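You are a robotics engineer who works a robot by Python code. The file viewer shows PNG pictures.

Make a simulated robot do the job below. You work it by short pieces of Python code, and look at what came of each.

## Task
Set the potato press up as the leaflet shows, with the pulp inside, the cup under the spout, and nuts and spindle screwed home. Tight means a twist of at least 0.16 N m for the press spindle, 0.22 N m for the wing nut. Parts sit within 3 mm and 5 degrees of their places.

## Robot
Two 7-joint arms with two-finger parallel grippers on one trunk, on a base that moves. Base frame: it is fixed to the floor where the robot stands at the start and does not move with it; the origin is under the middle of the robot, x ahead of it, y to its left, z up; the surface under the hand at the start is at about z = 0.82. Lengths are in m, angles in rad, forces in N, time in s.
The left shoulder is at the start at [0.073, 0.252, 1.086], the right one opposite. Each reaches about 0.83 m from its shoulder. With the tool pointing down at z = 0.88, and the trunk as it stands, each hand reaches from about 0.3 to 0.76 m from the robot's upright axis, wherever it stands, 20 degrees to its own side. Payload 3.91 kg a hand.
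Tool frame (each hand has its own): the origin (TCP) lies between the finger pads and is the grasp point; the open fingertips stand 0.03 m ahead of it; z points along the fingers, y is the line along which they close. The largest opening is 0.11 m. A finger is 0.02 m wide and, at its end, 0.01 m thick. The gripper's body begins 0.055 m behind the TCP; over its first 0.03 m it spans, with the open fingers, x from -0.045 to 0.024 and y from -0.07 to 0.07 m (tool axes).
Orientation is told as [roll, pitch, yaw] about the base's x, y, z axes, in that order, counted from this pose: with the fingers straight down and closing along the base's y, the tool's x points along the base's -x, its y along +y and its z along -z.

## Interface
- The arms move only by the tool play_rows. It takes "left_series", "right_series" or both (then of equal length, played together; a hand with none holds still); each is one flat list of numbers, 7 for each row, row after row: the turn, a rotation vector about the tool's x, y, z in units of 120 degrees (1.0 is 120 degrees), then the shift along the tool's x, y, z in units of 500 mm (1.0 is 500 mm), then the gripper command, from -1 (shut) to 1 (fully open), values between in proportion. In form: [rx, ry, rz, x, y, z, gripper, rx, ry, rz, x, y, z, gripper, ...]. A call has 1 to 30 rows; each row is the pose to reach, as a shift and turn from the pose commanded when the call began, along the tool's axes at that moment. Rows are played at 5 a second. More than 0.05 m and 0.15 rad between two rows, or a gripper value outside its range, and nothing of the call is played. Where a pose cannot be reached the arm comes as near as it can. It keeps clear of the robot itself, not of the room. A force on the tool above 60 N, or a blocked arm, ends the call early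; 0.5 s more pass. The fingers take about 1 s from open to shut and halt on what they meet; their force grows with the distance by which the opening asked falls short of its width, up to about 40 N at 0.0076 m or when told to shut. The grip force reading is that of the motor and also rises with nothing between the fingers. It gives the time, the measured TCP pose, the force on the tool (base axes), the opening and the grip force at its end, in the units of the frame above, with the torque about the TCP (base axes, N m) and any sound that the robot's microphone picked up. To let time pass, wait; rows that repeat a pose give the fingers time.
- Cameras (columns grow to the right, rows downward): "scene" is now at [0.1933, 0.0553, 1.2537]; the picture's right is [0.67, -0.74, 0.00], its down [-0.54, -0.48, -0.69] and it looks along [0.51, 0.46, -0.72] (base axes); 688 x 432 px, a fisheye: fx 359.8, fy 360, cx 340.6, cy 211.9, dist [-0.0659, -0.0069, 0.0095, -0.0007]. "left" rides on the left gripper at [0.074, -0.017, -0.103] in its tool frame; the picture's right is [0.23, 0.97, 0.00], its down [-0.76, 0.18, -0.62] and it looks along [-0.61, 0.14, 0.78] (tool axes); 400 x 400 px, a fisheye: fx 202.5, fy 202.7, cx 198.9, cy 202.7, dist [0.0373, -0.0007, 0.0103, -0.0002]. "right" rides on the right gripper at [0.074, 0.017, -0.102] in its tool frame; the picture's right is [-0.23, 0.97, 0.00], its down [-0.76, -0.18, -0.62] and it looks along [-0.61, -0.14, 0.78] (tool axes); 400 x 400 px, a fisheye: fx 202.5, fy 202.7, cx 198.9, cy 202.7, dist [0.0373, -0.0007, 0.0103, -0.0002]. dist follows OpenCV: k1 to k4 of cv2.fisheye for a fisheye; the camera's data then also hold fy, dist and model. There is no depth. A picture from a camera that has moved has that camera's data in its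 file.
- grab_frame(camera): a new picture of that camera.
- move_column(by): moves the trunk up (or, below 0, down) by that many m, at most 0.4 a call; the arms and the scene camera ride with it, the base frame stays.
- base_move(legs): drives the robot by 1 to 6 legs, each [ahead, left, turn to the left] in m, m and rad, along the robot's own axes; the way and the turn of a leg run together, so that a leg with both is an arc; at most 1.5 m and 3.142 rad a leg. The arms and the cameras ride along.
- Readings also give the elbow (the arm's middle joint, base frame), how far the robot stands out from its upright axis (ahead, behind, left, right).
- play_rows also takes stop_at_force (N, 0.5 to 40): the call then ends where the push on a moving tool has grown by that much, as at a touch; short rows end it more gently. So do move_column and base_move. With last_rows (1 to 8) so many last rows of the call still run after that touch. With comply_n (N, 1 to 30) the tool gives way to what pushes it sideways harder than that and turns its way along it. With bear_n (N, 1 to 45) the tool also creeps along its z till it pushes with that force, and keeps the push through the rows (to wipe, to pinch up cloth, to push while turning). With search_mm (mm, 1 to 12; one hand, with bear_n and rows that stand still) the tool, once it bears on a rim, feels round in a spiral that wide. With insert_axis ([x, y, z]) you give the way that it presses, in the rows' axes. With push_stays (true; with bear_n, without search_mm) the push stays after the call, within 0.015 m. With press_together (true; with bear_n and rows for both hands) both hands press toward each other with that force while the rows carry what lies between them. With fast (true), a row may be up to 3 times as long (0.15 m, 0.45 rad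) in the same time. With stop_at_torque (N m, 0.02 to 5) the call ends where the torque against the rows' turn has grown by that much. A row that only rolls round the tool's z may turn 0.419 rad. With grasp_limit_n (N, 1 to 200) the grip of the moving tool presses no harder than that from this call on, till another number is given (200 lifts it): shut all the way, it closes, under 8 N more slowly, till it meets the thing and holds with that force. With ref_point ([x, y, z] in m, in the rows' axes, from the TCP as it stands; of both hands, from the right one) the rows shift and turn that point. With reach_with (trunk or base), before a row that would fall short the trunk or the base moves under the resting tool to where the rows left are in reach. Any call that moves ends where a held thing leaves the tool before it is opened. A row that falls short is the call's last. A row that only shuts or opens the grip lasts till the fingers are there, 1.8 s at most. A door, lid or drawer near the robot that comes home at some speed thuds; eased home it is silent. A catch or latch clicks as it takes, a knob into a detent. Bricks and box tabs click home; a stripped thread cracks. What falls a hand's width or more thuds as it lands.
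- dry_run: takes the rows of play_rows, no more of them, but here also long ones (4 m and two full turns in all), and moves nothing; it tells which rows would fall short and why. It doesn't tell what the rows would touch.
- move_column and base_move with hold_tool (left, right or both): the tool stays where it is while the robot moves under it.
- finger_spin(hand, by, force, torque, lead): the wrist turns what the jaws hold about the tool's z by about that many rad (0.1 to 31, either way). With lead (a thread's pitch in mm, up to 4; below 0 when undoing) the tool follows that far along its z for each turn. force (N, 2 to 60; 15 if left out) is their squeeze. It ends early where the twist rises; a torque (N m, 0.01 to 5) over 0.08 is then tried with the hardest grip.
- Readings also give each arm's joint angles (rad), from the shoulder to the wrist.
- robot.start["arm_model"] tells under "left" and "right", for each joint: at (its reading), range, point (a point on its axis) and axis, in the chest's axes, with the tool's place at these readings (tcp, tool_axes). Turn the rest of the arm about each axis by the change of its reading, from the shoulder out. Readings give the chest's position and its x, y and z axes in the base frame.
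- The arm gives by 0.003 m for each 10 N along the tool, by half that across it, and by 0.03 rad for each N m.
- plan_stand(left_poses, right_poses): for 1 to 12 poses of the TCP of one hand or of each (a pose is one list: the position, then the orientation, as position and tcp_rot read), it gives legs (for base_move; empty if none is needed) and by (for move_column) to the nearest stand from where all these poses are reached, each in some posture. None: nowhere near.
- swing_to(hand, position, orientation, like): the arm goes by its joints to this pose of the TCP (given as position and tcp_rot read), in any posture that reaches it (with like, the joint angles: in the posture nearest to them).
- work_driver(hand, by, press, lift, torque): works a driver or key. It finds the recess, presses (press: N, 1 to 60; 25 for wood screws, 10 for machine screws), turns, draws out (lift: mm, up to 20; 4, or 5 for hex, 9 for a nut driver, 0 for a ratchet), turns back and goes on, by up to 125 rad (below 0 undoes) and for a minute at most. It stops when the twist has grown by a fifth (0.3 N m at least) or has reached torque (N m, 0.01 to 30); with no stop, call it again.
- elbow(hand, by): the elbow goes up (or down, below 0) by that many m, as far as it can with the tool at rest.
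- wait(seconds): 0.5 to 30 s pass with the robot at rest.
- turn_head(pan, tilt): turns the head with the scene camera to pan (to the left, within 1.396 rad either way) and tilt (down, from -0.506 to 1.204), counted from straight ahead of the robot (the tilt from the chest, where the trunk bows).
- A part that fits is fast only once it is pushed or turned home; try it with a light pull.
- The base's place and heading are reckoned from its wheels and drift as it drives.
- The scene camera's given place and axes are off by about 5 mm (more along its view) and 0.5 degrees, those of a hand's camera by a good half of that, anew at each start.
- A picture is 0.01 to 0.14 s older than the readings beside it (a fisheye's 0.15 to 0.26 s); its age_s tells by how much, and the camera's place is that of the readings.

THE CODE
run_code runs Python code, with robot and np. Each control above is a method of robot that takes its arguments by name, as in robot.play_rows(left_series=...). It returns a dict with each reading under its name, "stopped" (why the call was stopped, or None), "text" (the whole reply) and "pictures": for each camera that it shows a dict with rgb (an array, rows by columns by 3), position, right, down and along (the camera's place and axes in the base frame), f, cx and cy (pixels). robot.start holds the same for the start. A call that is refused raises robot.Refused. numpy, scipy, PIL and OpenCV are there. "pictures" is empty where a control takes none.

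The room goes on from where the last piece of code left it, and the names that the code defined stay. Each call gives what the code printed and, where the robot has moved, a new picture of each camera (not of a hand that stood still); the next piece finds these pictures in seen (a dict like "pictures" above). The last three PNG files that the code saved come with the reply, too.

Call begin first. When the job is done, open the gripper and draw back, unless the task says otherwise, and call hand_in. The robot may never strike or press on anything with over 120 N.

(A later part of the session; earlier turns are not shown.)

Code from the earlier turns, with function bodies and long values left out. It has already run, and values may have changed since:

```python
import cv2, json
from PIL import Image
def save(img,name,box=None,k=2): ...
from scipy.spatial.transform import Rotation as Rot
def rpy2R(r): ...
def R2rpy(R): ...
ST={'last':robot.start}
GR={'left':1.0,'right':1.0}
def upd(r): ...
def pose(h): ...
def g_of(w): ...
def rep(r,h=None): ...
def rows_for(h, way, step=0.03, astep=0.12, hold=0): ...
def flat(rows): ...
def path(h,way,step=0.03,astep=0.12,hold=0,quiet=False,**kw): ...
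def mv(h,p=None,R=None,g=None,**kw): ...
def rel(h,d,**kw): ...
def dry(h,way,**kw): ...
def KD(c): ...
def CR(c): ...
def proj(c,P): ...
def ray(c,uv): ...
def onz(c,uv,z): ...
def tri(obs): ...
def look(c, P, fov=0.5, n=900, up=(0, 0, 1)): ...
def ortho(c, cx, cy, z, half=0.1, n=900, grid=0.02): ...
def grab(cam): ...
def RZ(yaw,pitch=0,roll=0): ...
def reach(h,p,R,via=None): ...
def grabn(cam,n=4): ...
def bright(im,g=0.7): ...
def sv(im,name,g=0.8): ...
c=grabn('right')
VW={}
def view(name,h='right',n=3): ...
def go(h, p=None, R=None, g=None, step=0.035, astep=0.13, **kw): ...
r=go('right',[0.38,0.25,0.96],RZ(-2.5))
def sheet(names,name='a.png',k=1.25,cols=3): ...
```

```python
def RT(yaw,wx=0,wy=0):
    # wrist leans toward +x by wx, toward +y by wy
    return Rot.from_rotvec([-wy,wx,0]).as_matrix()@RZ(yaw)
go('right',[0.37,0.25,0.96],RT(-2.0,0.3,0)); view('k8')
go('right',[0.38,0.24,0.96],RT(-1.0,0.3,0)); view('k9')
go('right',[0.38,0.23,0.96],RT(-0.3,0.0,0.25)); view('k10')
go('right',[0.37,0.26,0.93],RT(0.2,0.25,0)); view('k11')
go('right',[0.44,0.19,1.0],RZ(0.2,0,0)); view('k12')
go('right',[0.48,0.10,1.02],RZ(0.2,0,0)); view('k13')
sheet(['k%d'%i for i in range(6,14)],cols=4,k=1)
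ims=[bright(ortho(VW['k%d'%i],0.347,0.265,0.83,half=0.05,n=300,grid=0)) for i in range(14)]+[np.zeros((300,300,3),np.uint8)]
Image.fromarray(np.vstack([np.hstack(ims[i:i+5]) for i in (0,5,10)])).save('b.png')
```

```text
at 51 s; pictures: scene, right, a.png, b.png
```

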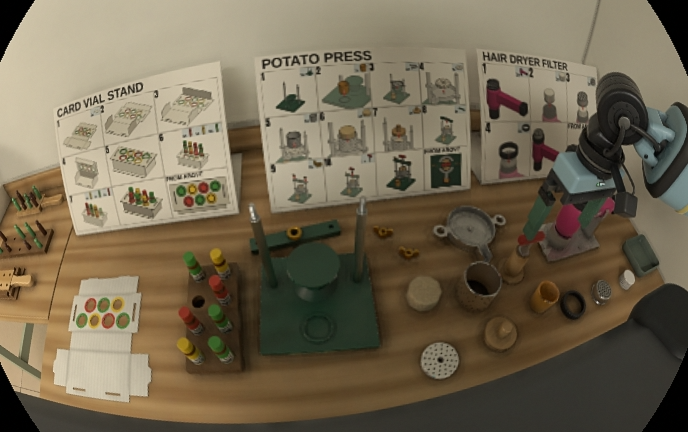

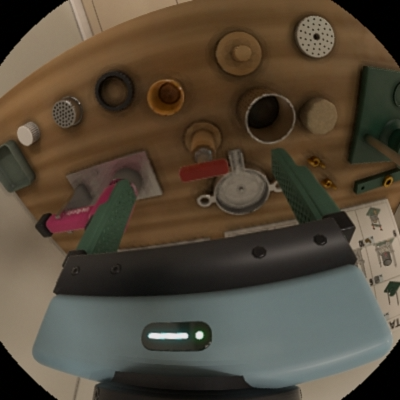

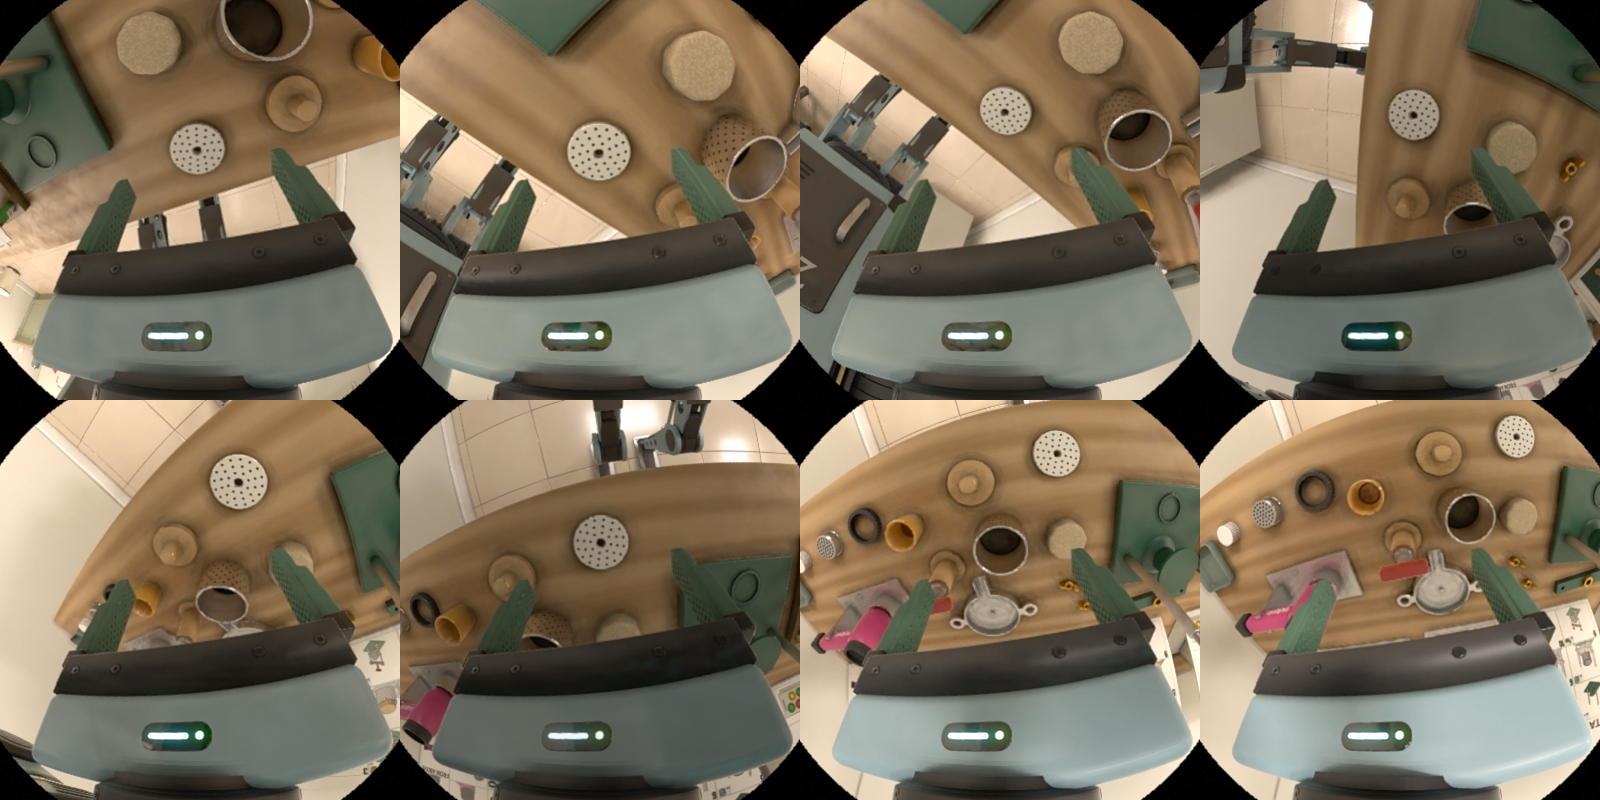

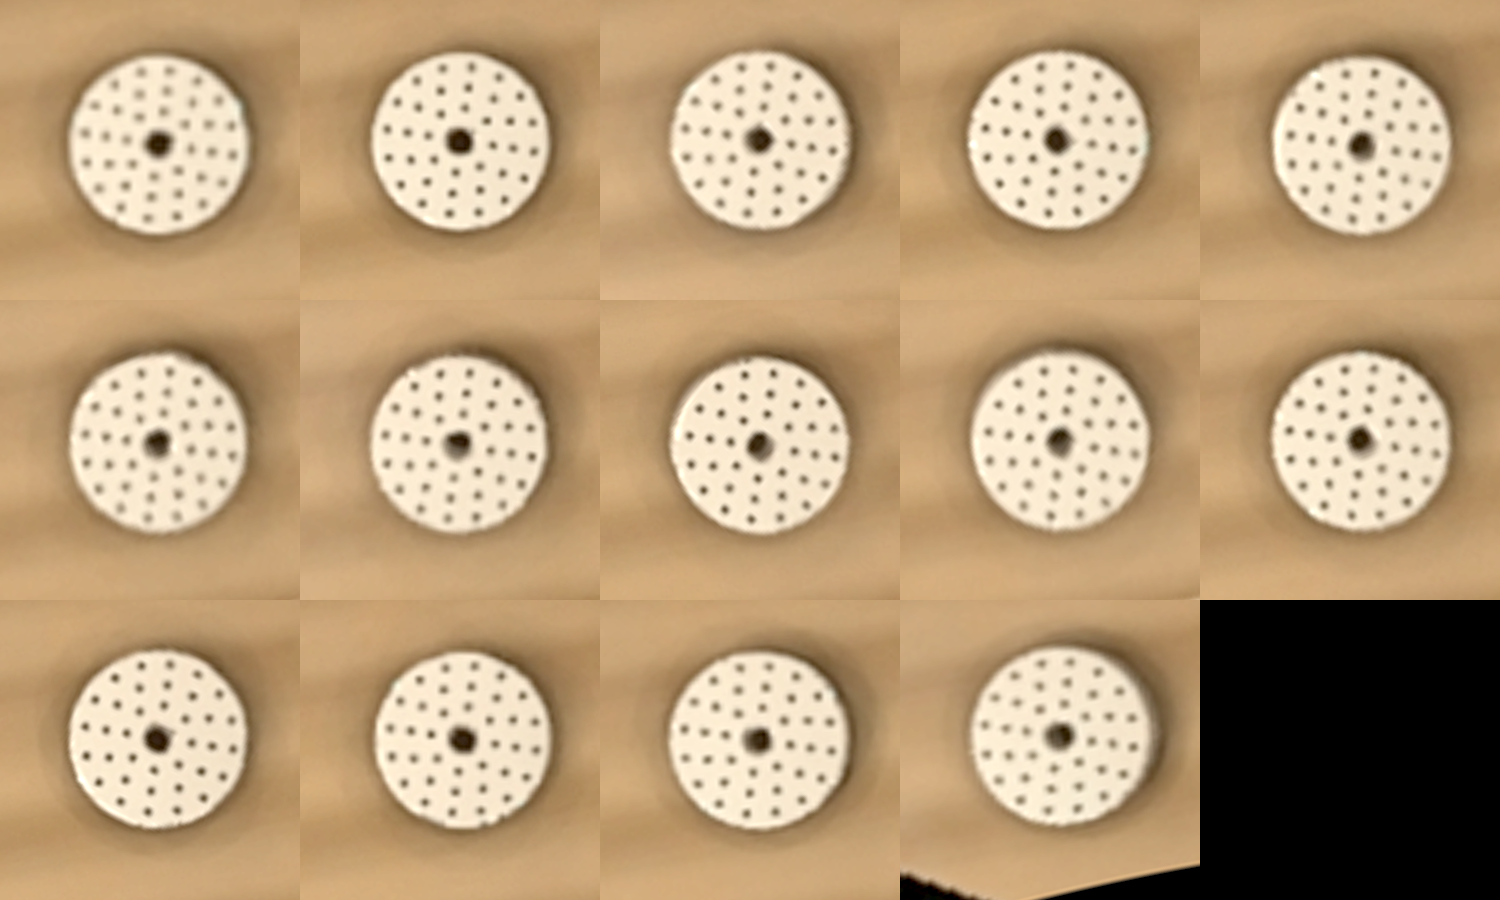

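```python
from scipy import ndimage as ndi
from scipy.optimize import least_squares
def dots(c,cx=0.349,cy=0.262,z=0.83):
    n=400; half=0.04
    im=ortho(c,cx,cy,z,half,n,grid=0).astype(float).mean(2)
    lg=ndi.gaussian_laplace(im,6)
    m=ndi.binary_fill_holes(ndi.gaussian_filter(im,2)>0.5*(np.percentile(im,90)+np.percentile(im,30)))
    cen=np.array(ndi.center_of_mass(m))
    pk=np.argwhere((lg==ndi.maximum_filter(lg,21))&(lg>0.04))
    out=[]
    for q in pk:
        d=np.linalg.norm(q-cen)*0.2
        if 7<d<27.5 and lg[tuple(q)]>0.25*np.percentile(lg[m],99):
            i,j=q; di=(lg[i-1,j]-lg[i+1,j])/(2*(lg[i-1,j]-2*lg[i,j]+lg[i+1,j])); dj=(lg[i,j-1]-lg[i,j+1])/(2*(lg[i,j-1]-2*lg[i,j]+lg[i,j+1]))
            out.append([cx+half-(i+di)*2*half/(n-1),cy+half-(j+dj)*2*half/(n-1),z])
    return np.array(out),np.array([cx+half-cen[0]*2*half/(n-1),cy+half-cen[1]*2*half/(n-1),z])
names=['k%d'%i for i in range(14)]
ref,rc=dots(VW['k1']); print(len(ref))
OB=[]
for nme in names:
    d,cc=dots(VW[nme]); idx=[];uv=[]
    for q in d:
        e=np.linalg.norm((ref-rc)-(q-cc),axis=1)
        if e.min()<0.0025: idx.append(e.argmin()); uv.append(proj(VW[nme],q))
    OB.append((nme,np.array(idx),np.array(uv))); print(nme,len(d),len(idx),end='; ')
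def corr(c,x):
    d=dict(c); Rc=CR(c); d['position']=c['position']+Rc@x[:3]; Rn=Rc@Rot.from_rotvec(x[3:6]).as_matrix()
    d['right'],d['down'],d['along']=Rn.T; return d
def res(x):
    P=np.c_[x[7:].reshape(-1,2),np.full(len(ref),x[6])]
    return np.concatenate([(proj(corr(VW[n_],x[:6]),P[i])-uv).ravel() for n_,i,uv in OB]+[x[:3]/0.003*1.5,x[3:6]/0.005*1.5])
x0=np.r_[np.zeros(6),0.83,ref[:,:2].ravel()]
print('\nrms0',res(x0).std())
s_=least_squares(res,x0,x_scale=0.001); x=s_.x; print('rms',res(x).std(),x[:7].round(5),x[7:].reshape(-1,2).mean(0))
P=np.c_[x[7:].reshape(-1,2),np.full(len(ref),x[6])]
for n_,i,uv in OB: print(n_,(proj(corr(VW[n_],x[:6]),P[i])-uv).mean(0).round(2))
CAL={'right':x[:6].copy()}
```

```text
36
k0 36 36; k1 36 36; k2 36 36; k3 36 36; k4 36 36; k5 36 36; k6 36 36; k7 36 36; k8 36 36; k9 36 36; k10 36 36; k11 36 36; k12 36 36; k13 36 36; 
rms0 0.7825647793718866
rms 0.37750295483605545 [-7.0000e-04 -3.5400e-03 -8.0000e-05 -7.8000e-03  7.0300e-03 -7.0000e-03
  8.2774e-01] [0.34918387 0.26156686]
k0 [-0.22  0.47]
k1 [0.13 0.01]
k2 [ 0.2  -0.08]
k3 [-1.11  0.16]
k4 [ 0.33 -0.71]
k5 [0.13 0.04]
k6 [-0.04 -0.01]
k7 [ 0.07 -0.13]
k8 [-0.07  0.16]
k9 [0.27 0.22]
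k10 [-0.46 -0.19]
k11 [0.63 0.06]
k12 [-0.25  0.26]
k13 [ 0.44 -0.12]
at 51 s; pictures: none, as the robot has not moved
```

```python
for n_ in names[:6]:
    c=VW[n_]; print((c['R'].T@(c['position']-c['tcp'])).round(4),(c['R'].T@c['along']).round(4))
def C(n):
    c=VW[n] if isinstance(n,str) else n
    return corr(c,CAL[c['cam']]) if c.get('cam') in CAL else c
go('right',[0.60,0.19,1.0],RZ(0.2)); view('t0')
go('right',[0.60,0.20,1.0],RZ(-1.3)); view('t1')
go('right',[0.58,0.21,1.0],RZ(-2.7)); view('t2')
go('right',[0.54,0.26,1.12],RZ(-2.7))
go('right',[0.48,0.467,1.10],RZ(-2.9)); view('p0'); view('s0','scene') if False else None
sA=grabn('scene'); sA['tcp'],sA['R']=pose('right')
go('right',[0.48,0.467,1.10],RZ(-1.41)); view('p1')
sB=grabn('scene'); sB['tcp'],sB['R']=pose('right')
r=go('right',[0.47,0.467,1.10],RZ(0.15)); view('p2')
sC=grabn('scene'); sC['tcp'],sC['R']=pose('right')
sheet(['t0','t1','t2','p0','p1','p2'])
Image.fromarray(np.hstack([bright(sA['rgb']),bright(sB['rgb'])])).save('b.png')
```

```text
[ 0.0748  0.0162 -0.1017] [-0.6062 -0.1403  0.7829]
[ 0.0741  0.0156 -0.1011] [-0.6057 -0.1414  0.7829]
[ 0.0747  0.0161 -0.1014] [-0.6068 -0.1413  0.7823]
[ 0.0722  0.0171 -0.1026] [-0.606  -0.1414  0.7828]
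[ 0.0704  0.0164 -0.1019] [-0.6084 -0.1426  0.7806]
[ 0.0736  0.0185 -0.1012] [-0.6065 -0.1406  0.7824]
at 70 s; pictures: scene, right, a.png, b.png
```

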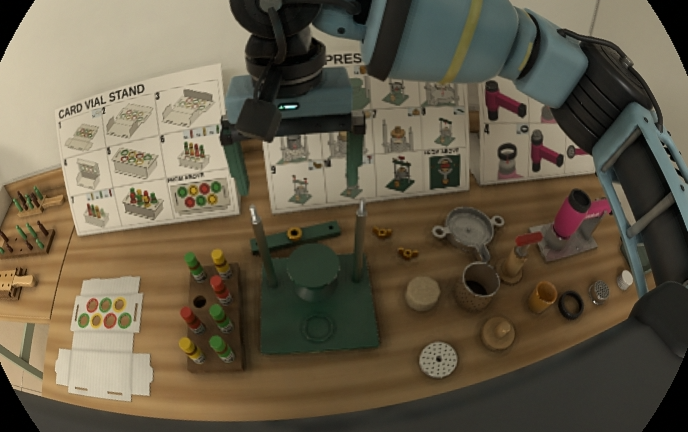

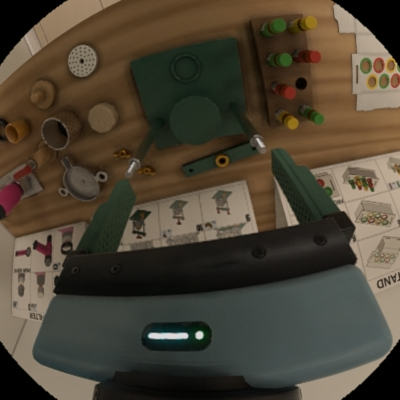

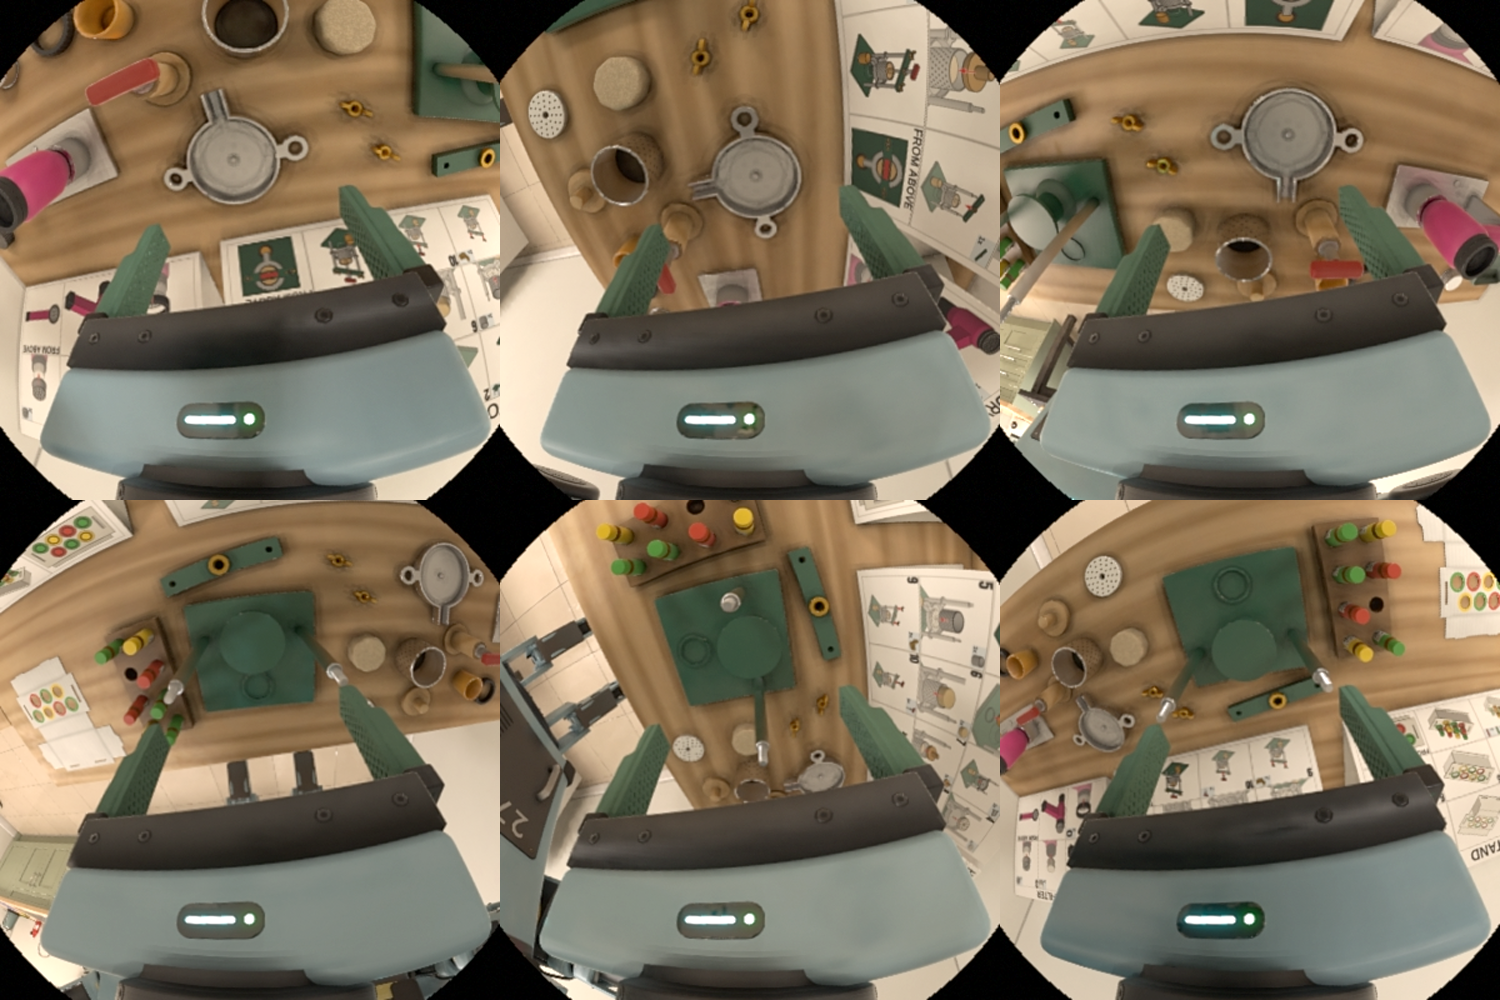

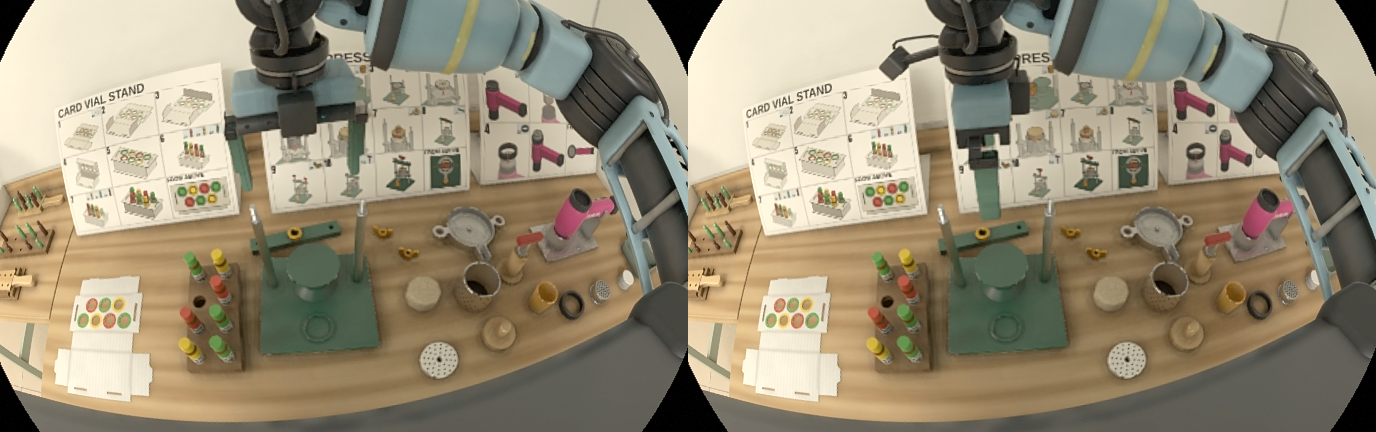

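```python
for i in range(6):
    r=upd(robot.wait(seconds=0.7)); g=robot.grab_frame(camera='right'); c=g['pictures']['right']
    print(r['time_s'],r['right_position'],r['right_tcp_rot'],r['chest position'],'|',c['position'],c['along'],c['age_s'],g.get('right_position'),g.get('time_s'))
print(g['text'])
def toolplane(c,axis,off=0,half=0.12,n=800):
    u=np.linspace(-half,half,n); A,Z=np.meshgrid(u,np.linspace(-0.19,0.05,n))
    Pt=np.stack([A,A*0+off,Z],-1) if axis=='x' else np.stack([A*0+off,A,Z],-1)
    uv=proj(c,c['tcp']+Pt@c['R'].T).astype(np.float32); im=bright(cv2.remap(c['rgb'],uv[...,0],uv[...,1],cv2.INTER_CUBIC))
    for v in np.arange(-0.1,0.101,0.02):
        j=int((v+half)/(2*half)*(n-1)); cv2.line(im,(j,0),(j,n),(255,255,0),1); cv2.putText(im,'%.2f'%v,(j,12),0,0.4,(255,0,0),1)
    for v in np.arange(-0.18,0.05,0.02):
        j=int((v+0.19)/0.24*(n-1)); cv2.line(im,(0,j),(n,j),(255,255,0),1); cv2.putText(im,'%.2f'%v,(0,j),0,0.4,(255,0,0),1)
    return im
Image.fromarray(np.hstack([toolplane(sB,'x'),toolplane(sA,'y',-0.02)])).save('a.png')
```

```text
70.8 [0.4693, 0.4667, 1.0985] [-0.001, -0.004, 0.154] [0.0523, 0.395, 1.1803] | [0.3942 0.4725 1.2016] [ 0.6237 -0.0492 -0.7801] 0.223 None None
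71.5 [0.4693, 0.4667, 1.0985] [-0.001, -0.004, 0.154] [0.0523, 0.395, 1.1803] | [0.3942 0.4725 1.2016] [ 0.6237 -0.0493 -0.7801] 0.219 None None
72.2 [0.4693, 0.4667, 1.0985] [-0.001, -0.004, 0.154] [0.0523, 0.395, 1.1803] | [0.3942 0.4724 1.2016] [ 0.6237 -0.0493 -0.7801] 0.216 None None
72.9 [0.4693, 0.4667, 1.0985] [-0.001, -0.004, 0.154] [0.0523, 0.395, 1.1803] | [0.3942 0.4724 1.2016] [ 0.6237 -0.0493 -0.7801] 0.213 None None
73.6 [0.4693, 0.4667, 1.0985] [-0.001, -0.004, 0.154] [0.0523, 0.395, 1.1803] | [0.3942 0.4724 1.2016] [ 0.6237 -0.0493 -0.7801] 0.21 None None
74.3 [0.4694, 0.4667, 1.0985] [-0.001, -0.004, 0.154] [0.0523, 0.395, 1.1803] | [0.3942 0.4724 1.2016] [ 0.6237 -0.0493 -0.7801] 0.207 None None
taken
at 74 s; pictures: scene, a.png
```

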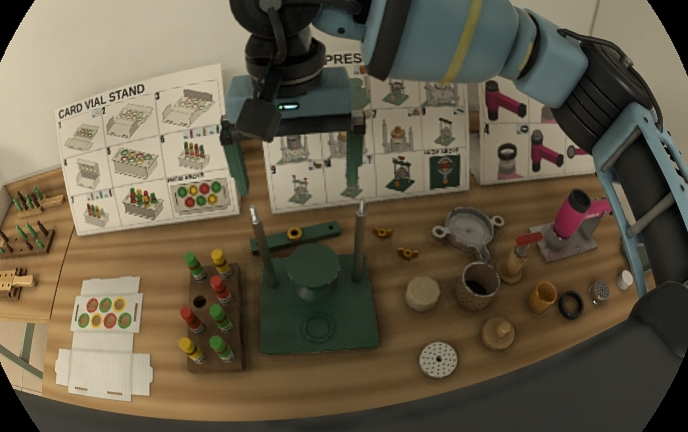

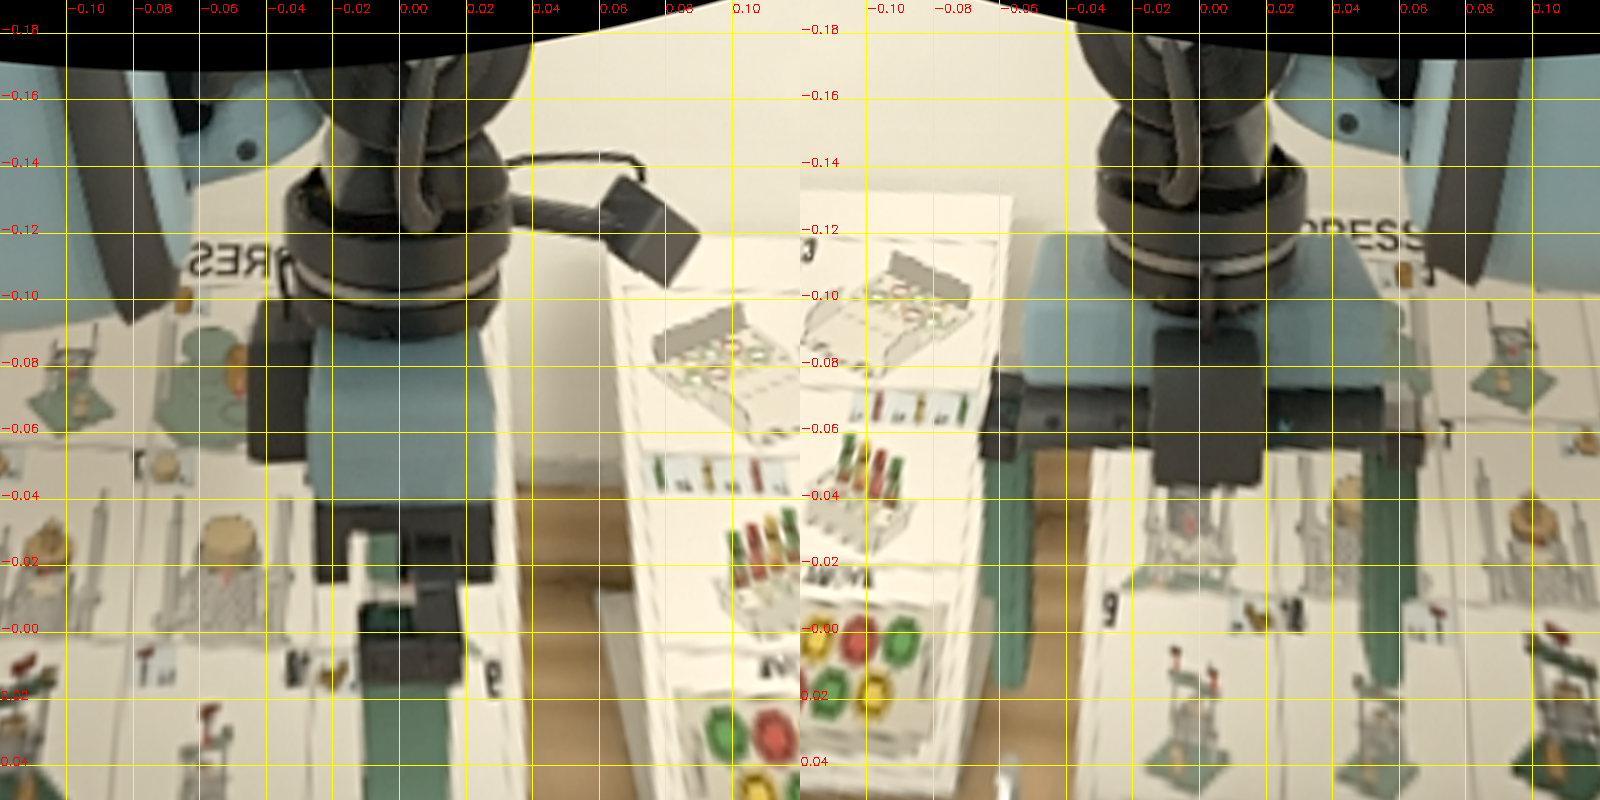

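```python
A=np.array([c['R'].T@(c['position']-c['tcp']) for c in VW.values()]); print(A.mean(0),A.std(0)); print((A*1000).round(1).tolist())
log=[]
for d in [0,0.01,-0.01,0.01,-0.01,0.01,-0.01,0.01,-0.01]:
    r=upd(robot.play_rows(right_series=[0,0,0,d/0.5,0,0,1]*2)); c=grab('right')
    r2=upd(robot.wait(seconds=0.5)); c2_=grab('right')
    print(r['right_position'],r2['right_position'],r2['right_tcp_rot'],c['position'],c2_['position'],r2['chest position'],r2['left_position'])
```

```text
[ 0.07300647  0.01714908 -0.1019507 ] [0.00117682 0.00133578 0.00077991]
[[74.8, 16.2, -101.7], [74.1, 15.6, -101.1], [74.7, 16.1, -101.4], [72.2, 17.1, -102.6], [70.4, 16.4, -101.9], [73.6, 18.5, -101.2], [73.4, 18.8, -102.5], [71.4, 18.9, -101.5], [73.0, 19.1, -100.3], [72.4, 16.3, -102.9], [72.9, 17.2, -102.8], [72.9, 15.2, -101.7], [72.9, 16.8, -101.4], [72.5, 14.5, -102.6], [74.8, 16.7, -102.7], [72.5, 16.8, -101.4], [71.4, 18.6, -102.9], [74.7, 19.5, -101.3], [72.6, 17.5, -101.7], [72.9, 17.1, -103.4]]
[0.4693, 0.4667, 1.0985] [0.4693, 0.4667, 1.0985] [-0.001, -0.004, 0.154] [0.3942 0.4724 1.2016] [0.3942 0.4724 1.2016] [0.0523, 0.395, 1.1803] [0.2717, 0.8359, 1.2217]
[0.4613, 0.4649, 1.0998] [0.4614, 0.465, 1.0994] [-0.001, -0.004, 0.154] [0.3843 0.4704 1.2009] [0.3844 0.4705 1.2006] [0.0523, 0.395, 1.1803] [0.2717, 0.8359, 1.2217]
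[0.4694, 0.4684, 1.0994] [0.4691, 0.4682, 1.0995] [-0.001, -0.004, 0.154] [0.3938 0.4728 1.2006] [0.3934 0.4726 1.2006] [0.0524, 0.395, 1.1803] [0.2717, 0.8359, 1.2217]
[0.4593, 0.4658, 1.0997] [0.4594, 0.4658, 1.0996] [-0.001, -0.004, 0.154] [0.3835 0.4709 1.202 ] [0.3836 0.471  1.2019] [0.0524, 0.395, 1.1803] [0.2717, 0.8359, 1.2217]
[0.4708, 0.4677, 1.0991] [0.4704, 0.4676, 1.0994] [-0.001, -0.004, 0.154] [0.3965 0.4709 1.1991] [0.396  0.4708 1.1994] [0.0524, 0.395, 1.1803] [0.2717, 0.8359, 1.2217]
[0.4599, 0.4664, 1.0984] [0.4597, 0.4668, 1.0982] [-0.001, -0.004, 0.154] [0.3845 0.4712 1.2009] [0.3845 0.4716 1.2008] [0.0523, 0.3949, 1.1803] [0.2716, 0.8358, 1.2217]
[0.471, 0.4658, 1.0981] [0.4705, 0.4659, 1.0983] [-0.001, -0.004, 0.154] [0.3963 0.4707 1.2005] [0.3937 0.4706 1.2017] [0.0524, 0.395, 1.1803] [0.2717, 0.8359, 1.2217]
[0.4596, 0.4665, 1.1] [0.4595, 0.4665, 1.1] [-0.001, -0.004, 0.154] [0.384  0.4716 1.2016] [0.3839 0.4716 1.2016] [0.0538, 0.3955, 1.1761] [0.2717, 0.8359, 1.2217]
[0.4713, 0.4677, 1.0993] [0.4709, 0.4677, 1.0993] [-0.001, -0.004, 0.154] [0.3959 0.473  1.2024] [0.3943 0.4727 1.2025] [0.0538, 0.3955, 1.1761] [0.2717, 0.8359, 1.2217]
at 84 s; pictures: scene
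```

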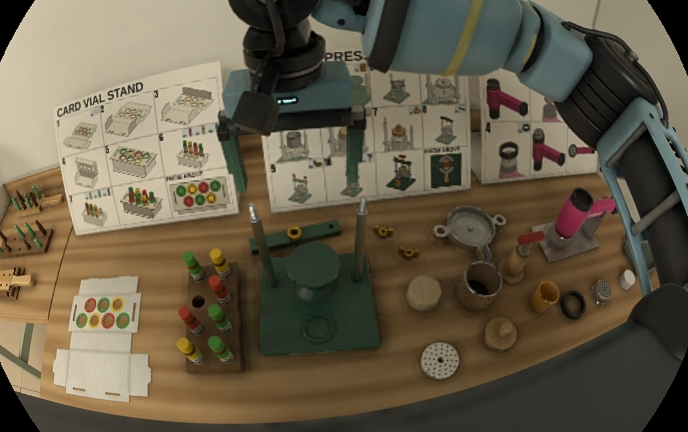

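```python
CAMP={'right':np.array([0.0736,0.0171,-0.1022]),'left':np.array([0.0738,-0.0171,-0.1025])}
CAMR={'right':Rot.from_matrix([c['R'].T@CR(c) for c in VW.values()]).mean().as_matrix()}
print(CAMR['right'].T.round(4))
def meas(h):
    r=ST['last']; return np.array(r[h+'_position'],float), rpy2R(r[h+'_tcp_rot'])
def meas2(h,c=None):
    p,R=meas(h); c=grab(h) if c is None else c
    if h in CAMR:
        Rc=Rot.from_matrix(CR(c)).as_matrix()@CAMR[h].T; R=Rot.from_matrix([R,Rc]).mean().as_matrix()
    return 0.5*(p+c['position']-R@CAMP[h]),R
CMD={}; NC={}
def resync(h): CMD[h]=meas2(h); NC[h]=1
def pose(h): return CMD[h][0].copy(),CMD[h][1].copy()
resync('left'); CMD['right']=(np.array([0.4700,0.4673,1.099]),rpy2R([-0.001,-0.004,0.154])); NC['right']=4
def endpose(p0,Rr,row): return p0+Rr@np.array(row[3:6])*0.5, Rr@Rot.from_rotvec(np.array(row[:3])*np.radians(120)).as_matrix()
def path(h,way,step=0.03,astep=0.12,hold=0,quiet=False,filt=True,**kw):
    rows=rows_for(h,way,step,astep,hold); assert len(rows)<=30, len(rows)
    p0,Rr=pose(h)
    r=upd(robot.play_rows(**{h+'_series':flat(rows)},**kw)); GR[h]=rows[-1][-1]
    bad=[k for k in r if 'out of reach' in k]
    if bad or r['stopped'] or 'bear_n' in kw or 'comply_n' in kw: resync(h)
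    else:
        p,R=endpose(p0,Rr,rows[-1]); CMD[h]=(p,R)
        if filt and np.linalg.norm(r[h+'_contact_force'])<3:
            pm,Rm=meas2(h); NC[h]+=1; K=max(1/NC[h],0.2)
            if np.linalg.norm(pm-p)>0.004: print('!! off command by',(pm-p).round(4))
            CMD[h]=(p+K*(pm-p),R@Rot.from_rotvec(K*Rot.from_matrix(R.T@Rm).as_rotvec()).as_matrix())
    if not quiet: rep(r,h); print('  cmd',CMD[h][0].round(4),R2rpy(CMD[h][1]).round(3))
    return r
def view(name,h='right',n=3):
    r=upd(robot.wait(seconds=0.5)); c=grabn(h,n); pm,Rm=meas2(h,c); pc,Rc=pose(h)
    c['tcp']=0.5*(pm+pc); c['R']=Rm; c['cmd']=(pc,Rc); c['cam']=h; VW[name]=c; return c
for c in VW.values():
    Rc=Rot.from_matrix(CR(c)).as_matrix()@CAMR['right'].T; c['R']=Rot.from_matrix([c['R'],Rc]).mean().as_matrix()
    c['tcp']=0.5*(c['tcp']+c['position']-c['R']@CAMP['right'])
def camat(c,x,p=None,R=None):
    h=c['cam']; p=c['tcp'] if p is None else p; R=c['R'] if R is None else R
    d=dict(c); Rc=R@CAMR[h]; d['position']=p+R@CAMP[h]+Rc@x[:3]; d['right'],d['down'],d['along']=(Rc@Rot.from_rotvec(x[3:6]).as_matrix()).T; return d
def C(n,p=None,R=None):
    c=VW[n] if isinstance(n,str) else n
    return camat(c,CAL[c['cam']],p,R) if c.get('cam') in CAL else c
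nr=len(ref)
def res(x):
    P=np.c_[x[7:7+2*nr].reshape(-1,2),np.full(nr,x[6])]; dv=x[7+2*nr:].reshape(-1,6)
    return np.concatenate([(proj(camat(VW[n_],x[:6],VW[n_]['tcp']+d[:3],VW[n_]['R']@Rot.from_rotvec(d[3:]).as_matrix()),P[i])-uv).ravel()/0.2 for (n_,i,uv),d in zip(OB,dv)]+[x[:3]/0.003,x[3:6]/0.005,dv[:,:3].ravel()/0.00055,dv[:,3:].ravel()/0.001])
x0=np.r_[np.zeros(6),0.83,ref[:,:2].ravel(),np.zeros(6*len(OB))]
s_=least_squares(res,x0,x_scale=0.001); x=s_.x; print('rms',res(x).std(),x[:7].round(5),x[7:7+2*nr].reshape(-1,2).mean(0))
print('sd',np.sqrt(np.diag(np.linalg.inv(s_.jac.T@s_.jac)))[:7].round(5)); print((x[7+2*nr:].reshape(-1,6)*1000).std(0))
CAL['right']=x[:6].copy()
# check against own fingertips
def mark(c,Ps,k=3,box=None,col=(255,0,0),im=None):
    im=cv2.resize(bright(c['rgb']),None,fx=k,fy=k,interpolation=cv2.INTER_CUBIC) if im is None else im
    for uv in proj(c,np.array(Ps)).reshape(-1,2):
        cv2.circle(im,(int(round((uv[0]+.5)*k-.5)),int(round((uv[1]+.5)*k-.5))),1,col,-1)
    return im
c=C('p2'); Pt=np.array([[sx*0.01,sy*w,0.03] for sx in(-1,1) for sy in (-1,1) for w in (0.055,0.065)])
Image.fromarray(mark(c,c['tcp']+Pt@c['R'].T,k=6)[700:1500,400:2100]).save('a.png')
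```

```text
[[-2.269e-01  9.739e-01  2.000e-04]
 [-7.621e-01 -1.774e-01 -6.227e-01]
 [-6.065e-01 -1.414e-01  7.824e-01]]
rms 0.28687500495153445 [ 4.9000e-04 -2.9900e-03 -1.3300e-03 -7.9900e-03  1.0500e-03 -4.2200e-03
  8.2861e-01] [0.34907131 0.26251839]
sd [0.00052 0.00079 0.00095 0.00193 0.00237 0.00224 0.00123]
[0.25088454 0.32088928 0.29224375 0.14245441 0.11998136 0.22919898]
at 84 s; pictures: a.png
```

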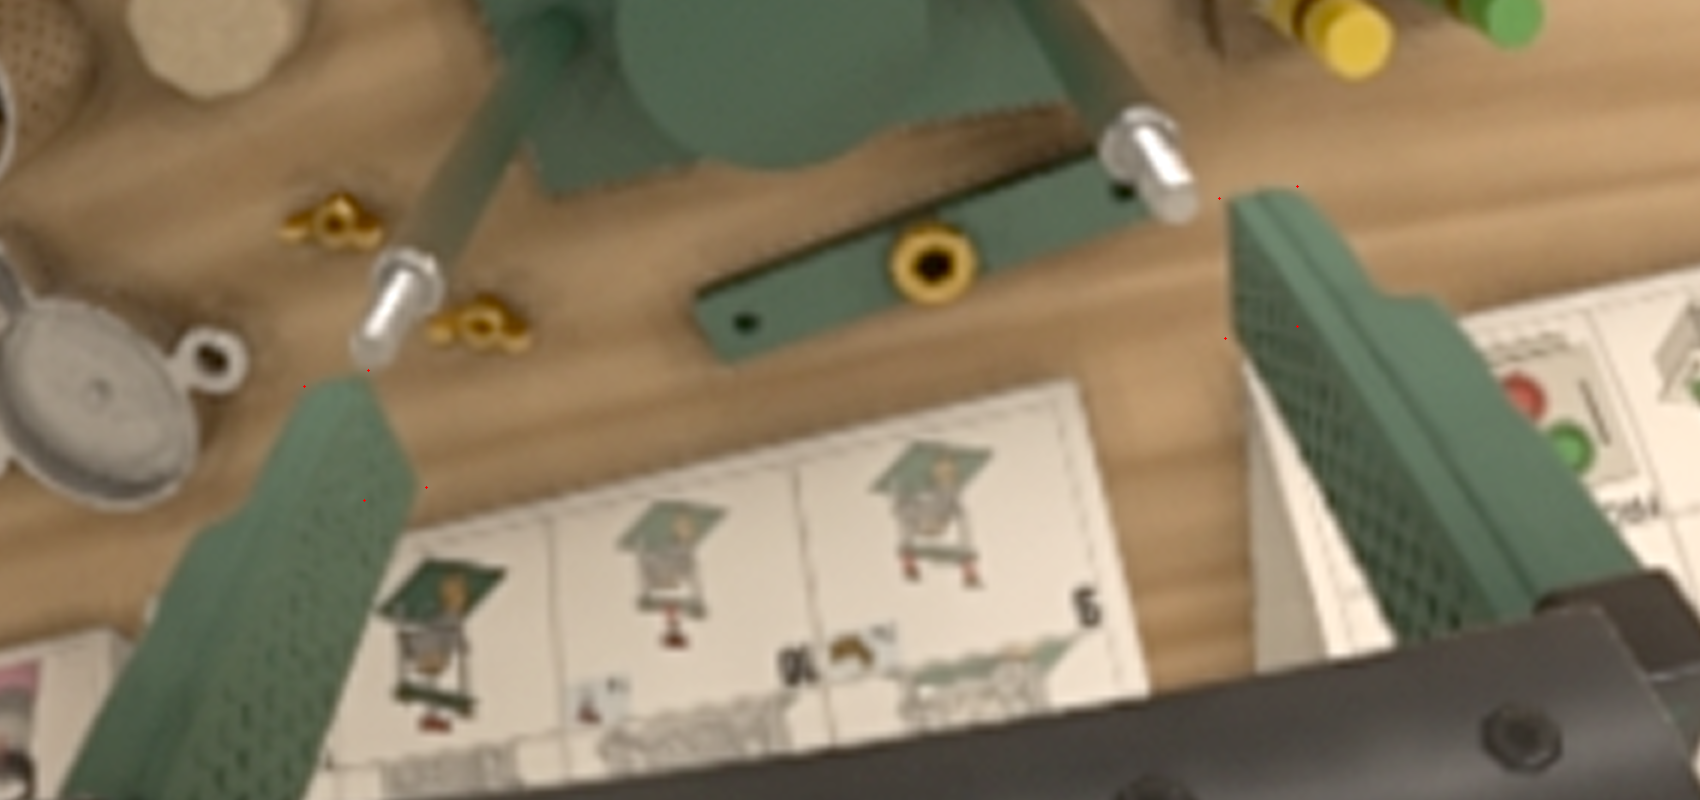

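```python
def orthos(names,cx,cy,z,half=0.04,circ=(),n=380,cols=4,name=None,g=0.8):
    ims=[]
    for nm in names:
        c=C(nm) if isinstance(nm,str) else nm
        im=bright(ortho(c,cx,cy,z,half,n,grid=0),g).copy()
        for (x_,y_,z_,r_) in circ:
            t=np.linspace(0,2*np.pi,36,endpoint=False); Pp=np.c_[x_+r_*np.cos(t),y_+r_*np.sin(t),np.full(36,z_)]
            Q=c['position']+(Pp-c['position'])*((z-c['position'][2])/(z_-c['position'][2]))
            for q in Q: cv2.circle(im,(int(round((cy+half-q[1])/(2*half)*(n-1))),int(round((cx+half-q[0])/(2*half)*(n-1)))),1,(255,0,0),-1)
        cv2.drawMarker(im,(n//2,n//2),(0,255,255),0,10,1)
        if isinstance(nm,str): cv2.putText(im,nm,(3,14),0,0.5,(255,255,0),1)
        ims.append(im)
    cols=min(cols,len(ims))
    while len(ims)%cols: ims.append(ims[0]*0)
    out=np.vstack([np.hstack(ims[i:i+cols]) for i in range(0,len(ims),cols)])
    if name: Image.fromarray(out).save(name)
    return out
print('postR',tri([(C('p2'),((373+400+.5)/6-.5,(349+700+.5)/6-.5)),(C('p0'),(343/1.25,(682-500)/1.25)),(C('p1'),((763-500)/1.25,(761-500)/1.25))]))
print('postL',tri([(C('p2'),((1176+400+.5)/6-.5,(204+700+.5)/6-.5)),(C('p0'),(170/1.25,(696-500)/1.25)),(C('p1'),((729-500)/1.25,(604-500)/1.25))]))
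a=orthos(['p0','p1','p2'],0.488,0.395,1.025,0.02); b=orthos(['p0','p1','p2'],0.474,0.535,1.025,0.02)
Image.fromarray(np.vstack([a,b])).save('a.png')
a=orthos(['p0','p1','p2','k0'],0.402,0.454,0.835,0.04); b=orthos(['p0','p1','p2','k0'],0.48,0.465,0.89,0.06)
Image.fromarray(np.vstack([a,b])).save('b.png')
orthos(['k0','k1','k2','k5','k12','k13','t0','k10'],0.44,0.057,0.865,0.04,name='c.png');
```

```text
postR (array([0.48896221, 0.39234472, 1.02673795]), [[-0.3, -0.2], [-0.9, -0.4], [0.2, 0.6]])
postL (array([0.47254118, 0.52694613, 1.0239128 ]), [[-1.0, -0.6], [-1.5, 0.2], [0.6, 0.6]])
at 84 s; pictures: a.png, b.png, c.png
```

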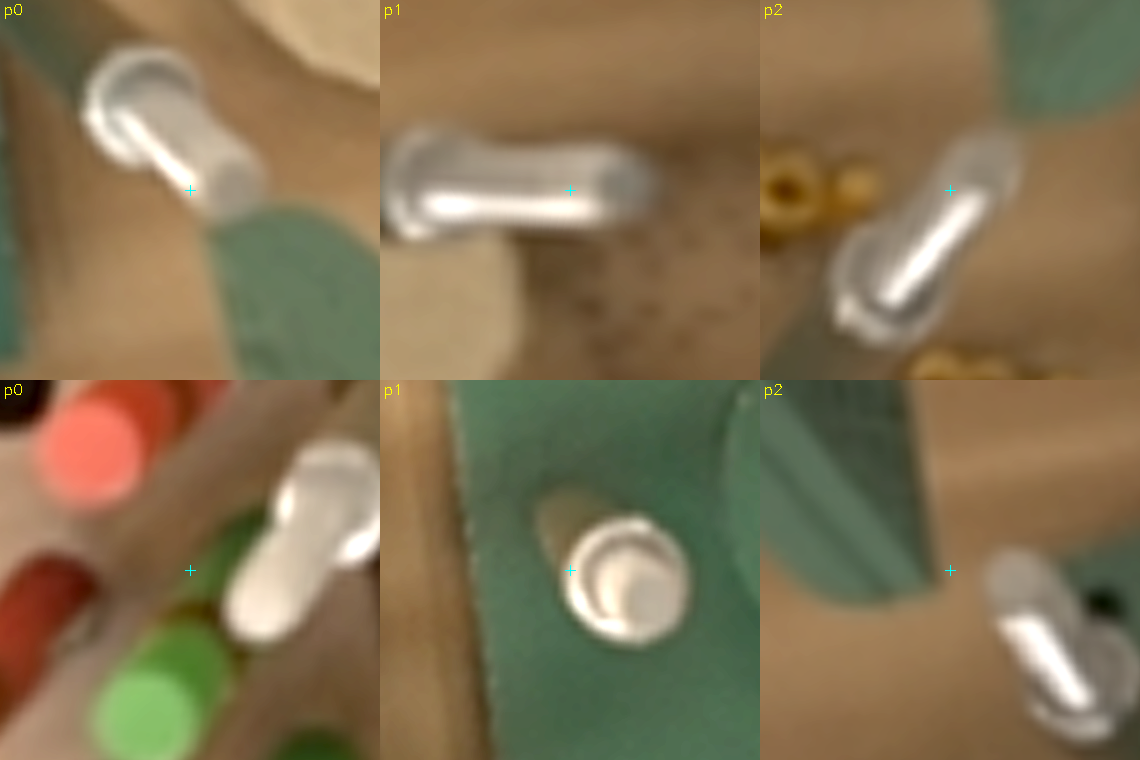

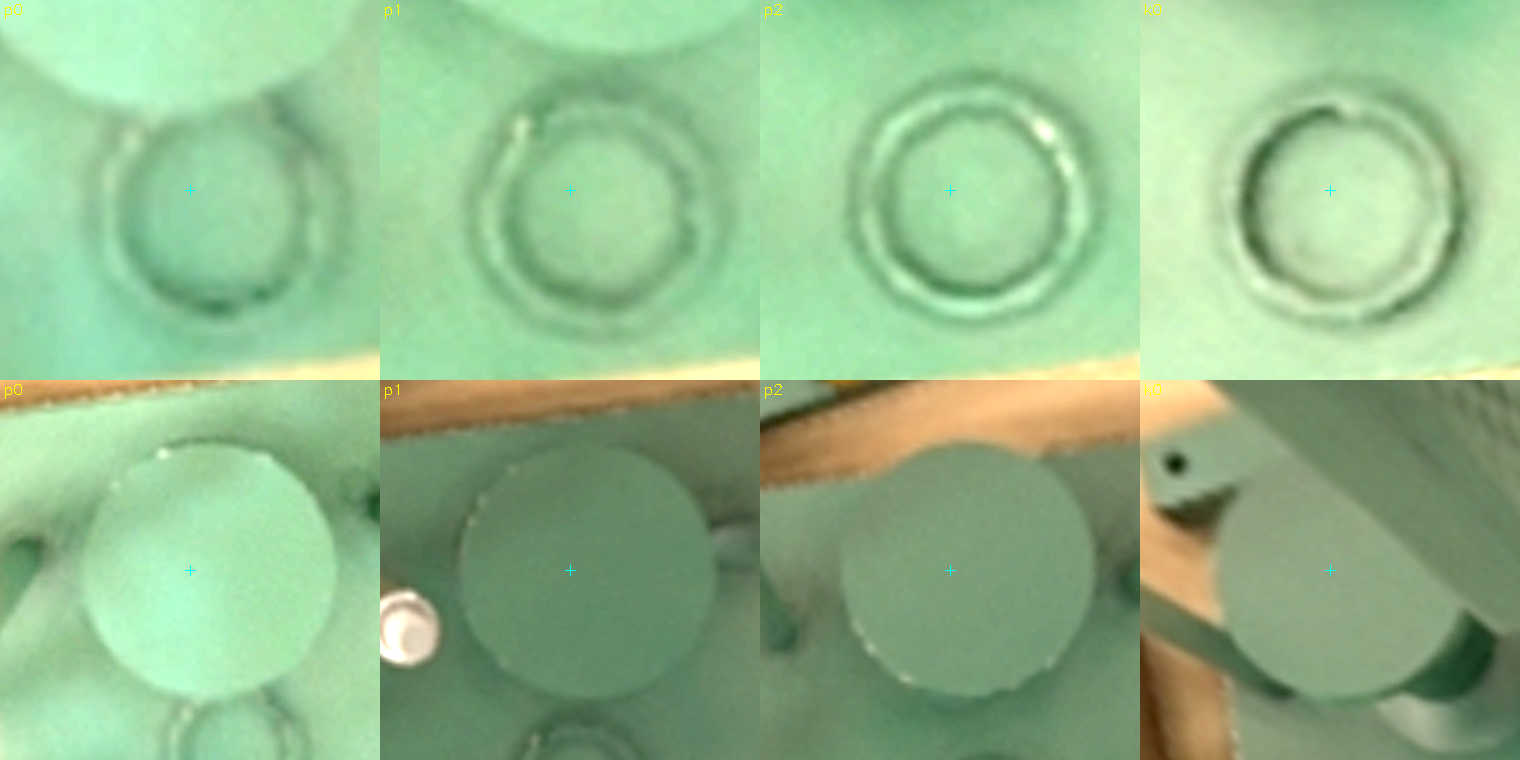

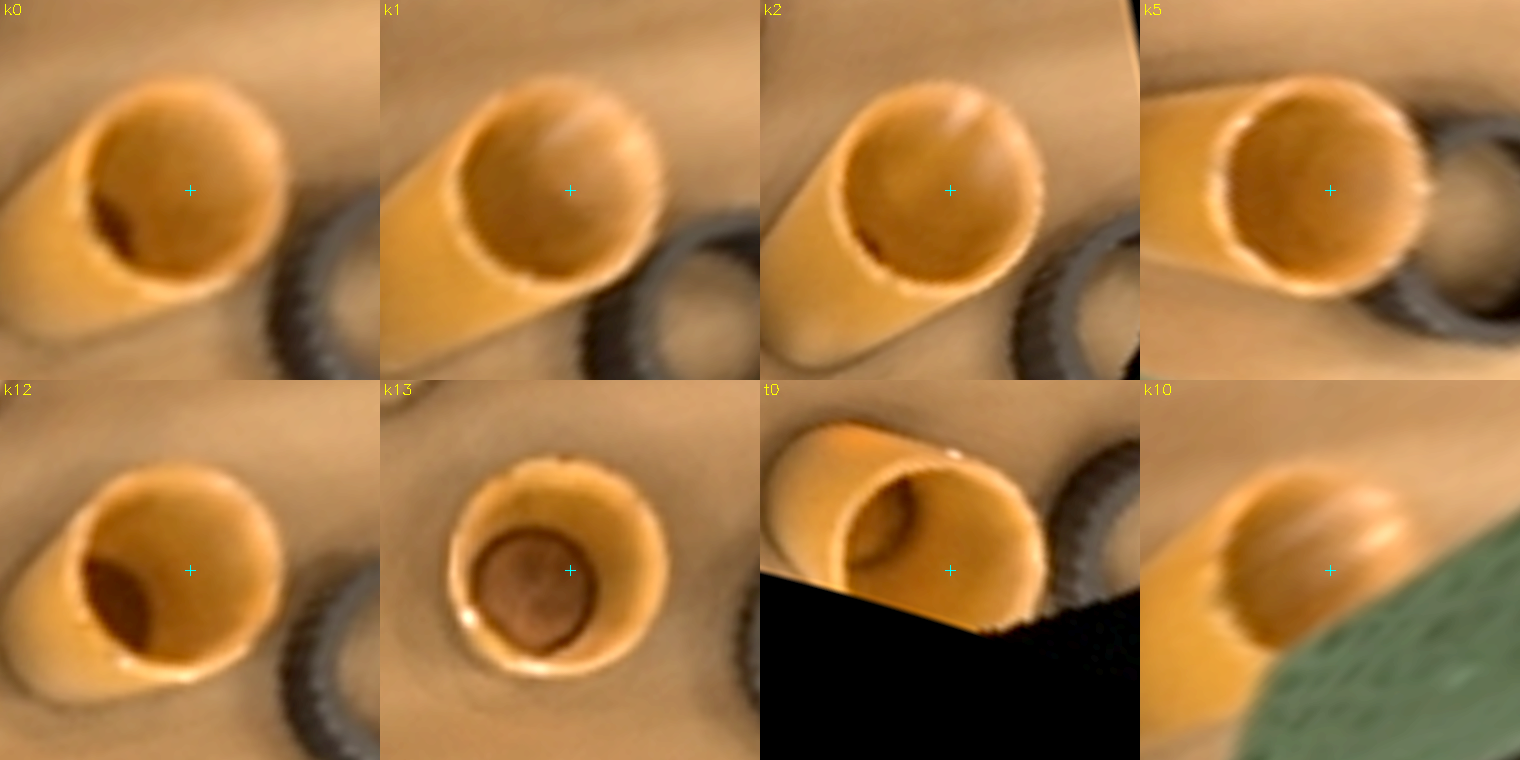

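```python
YP=0.123
go('right',[0.43,0.28,1.10],RZ(YP))
go('right',[0.4407,0.0594,1.0],RZ(YP),g=g_of(0.07))
r=go('right',[0.4407,0.0594,0.925]); rep(r,'right'); view('c0')
orthos(['c0'],0.4407,0.0594,0.865,0.04,circ=[(0.4407,0.0594,0.865,0.0232),(0.4407,0.0594,0.82,0.018)],n=700,name='a.png');
```

```text
right p [0.4411, 0.0606, 0.9256] rot [-0.003, -0.002, 0.127] F [0.4, 0.4, -1.2] T [0.03, -0.01, -0.01] open 0.07 gf 0.1
  t 89.1 {"right joints allow a turn about the tool's z of": [5.236, -0.524]}
at 90 s; pictures: scene, right, a.png
```

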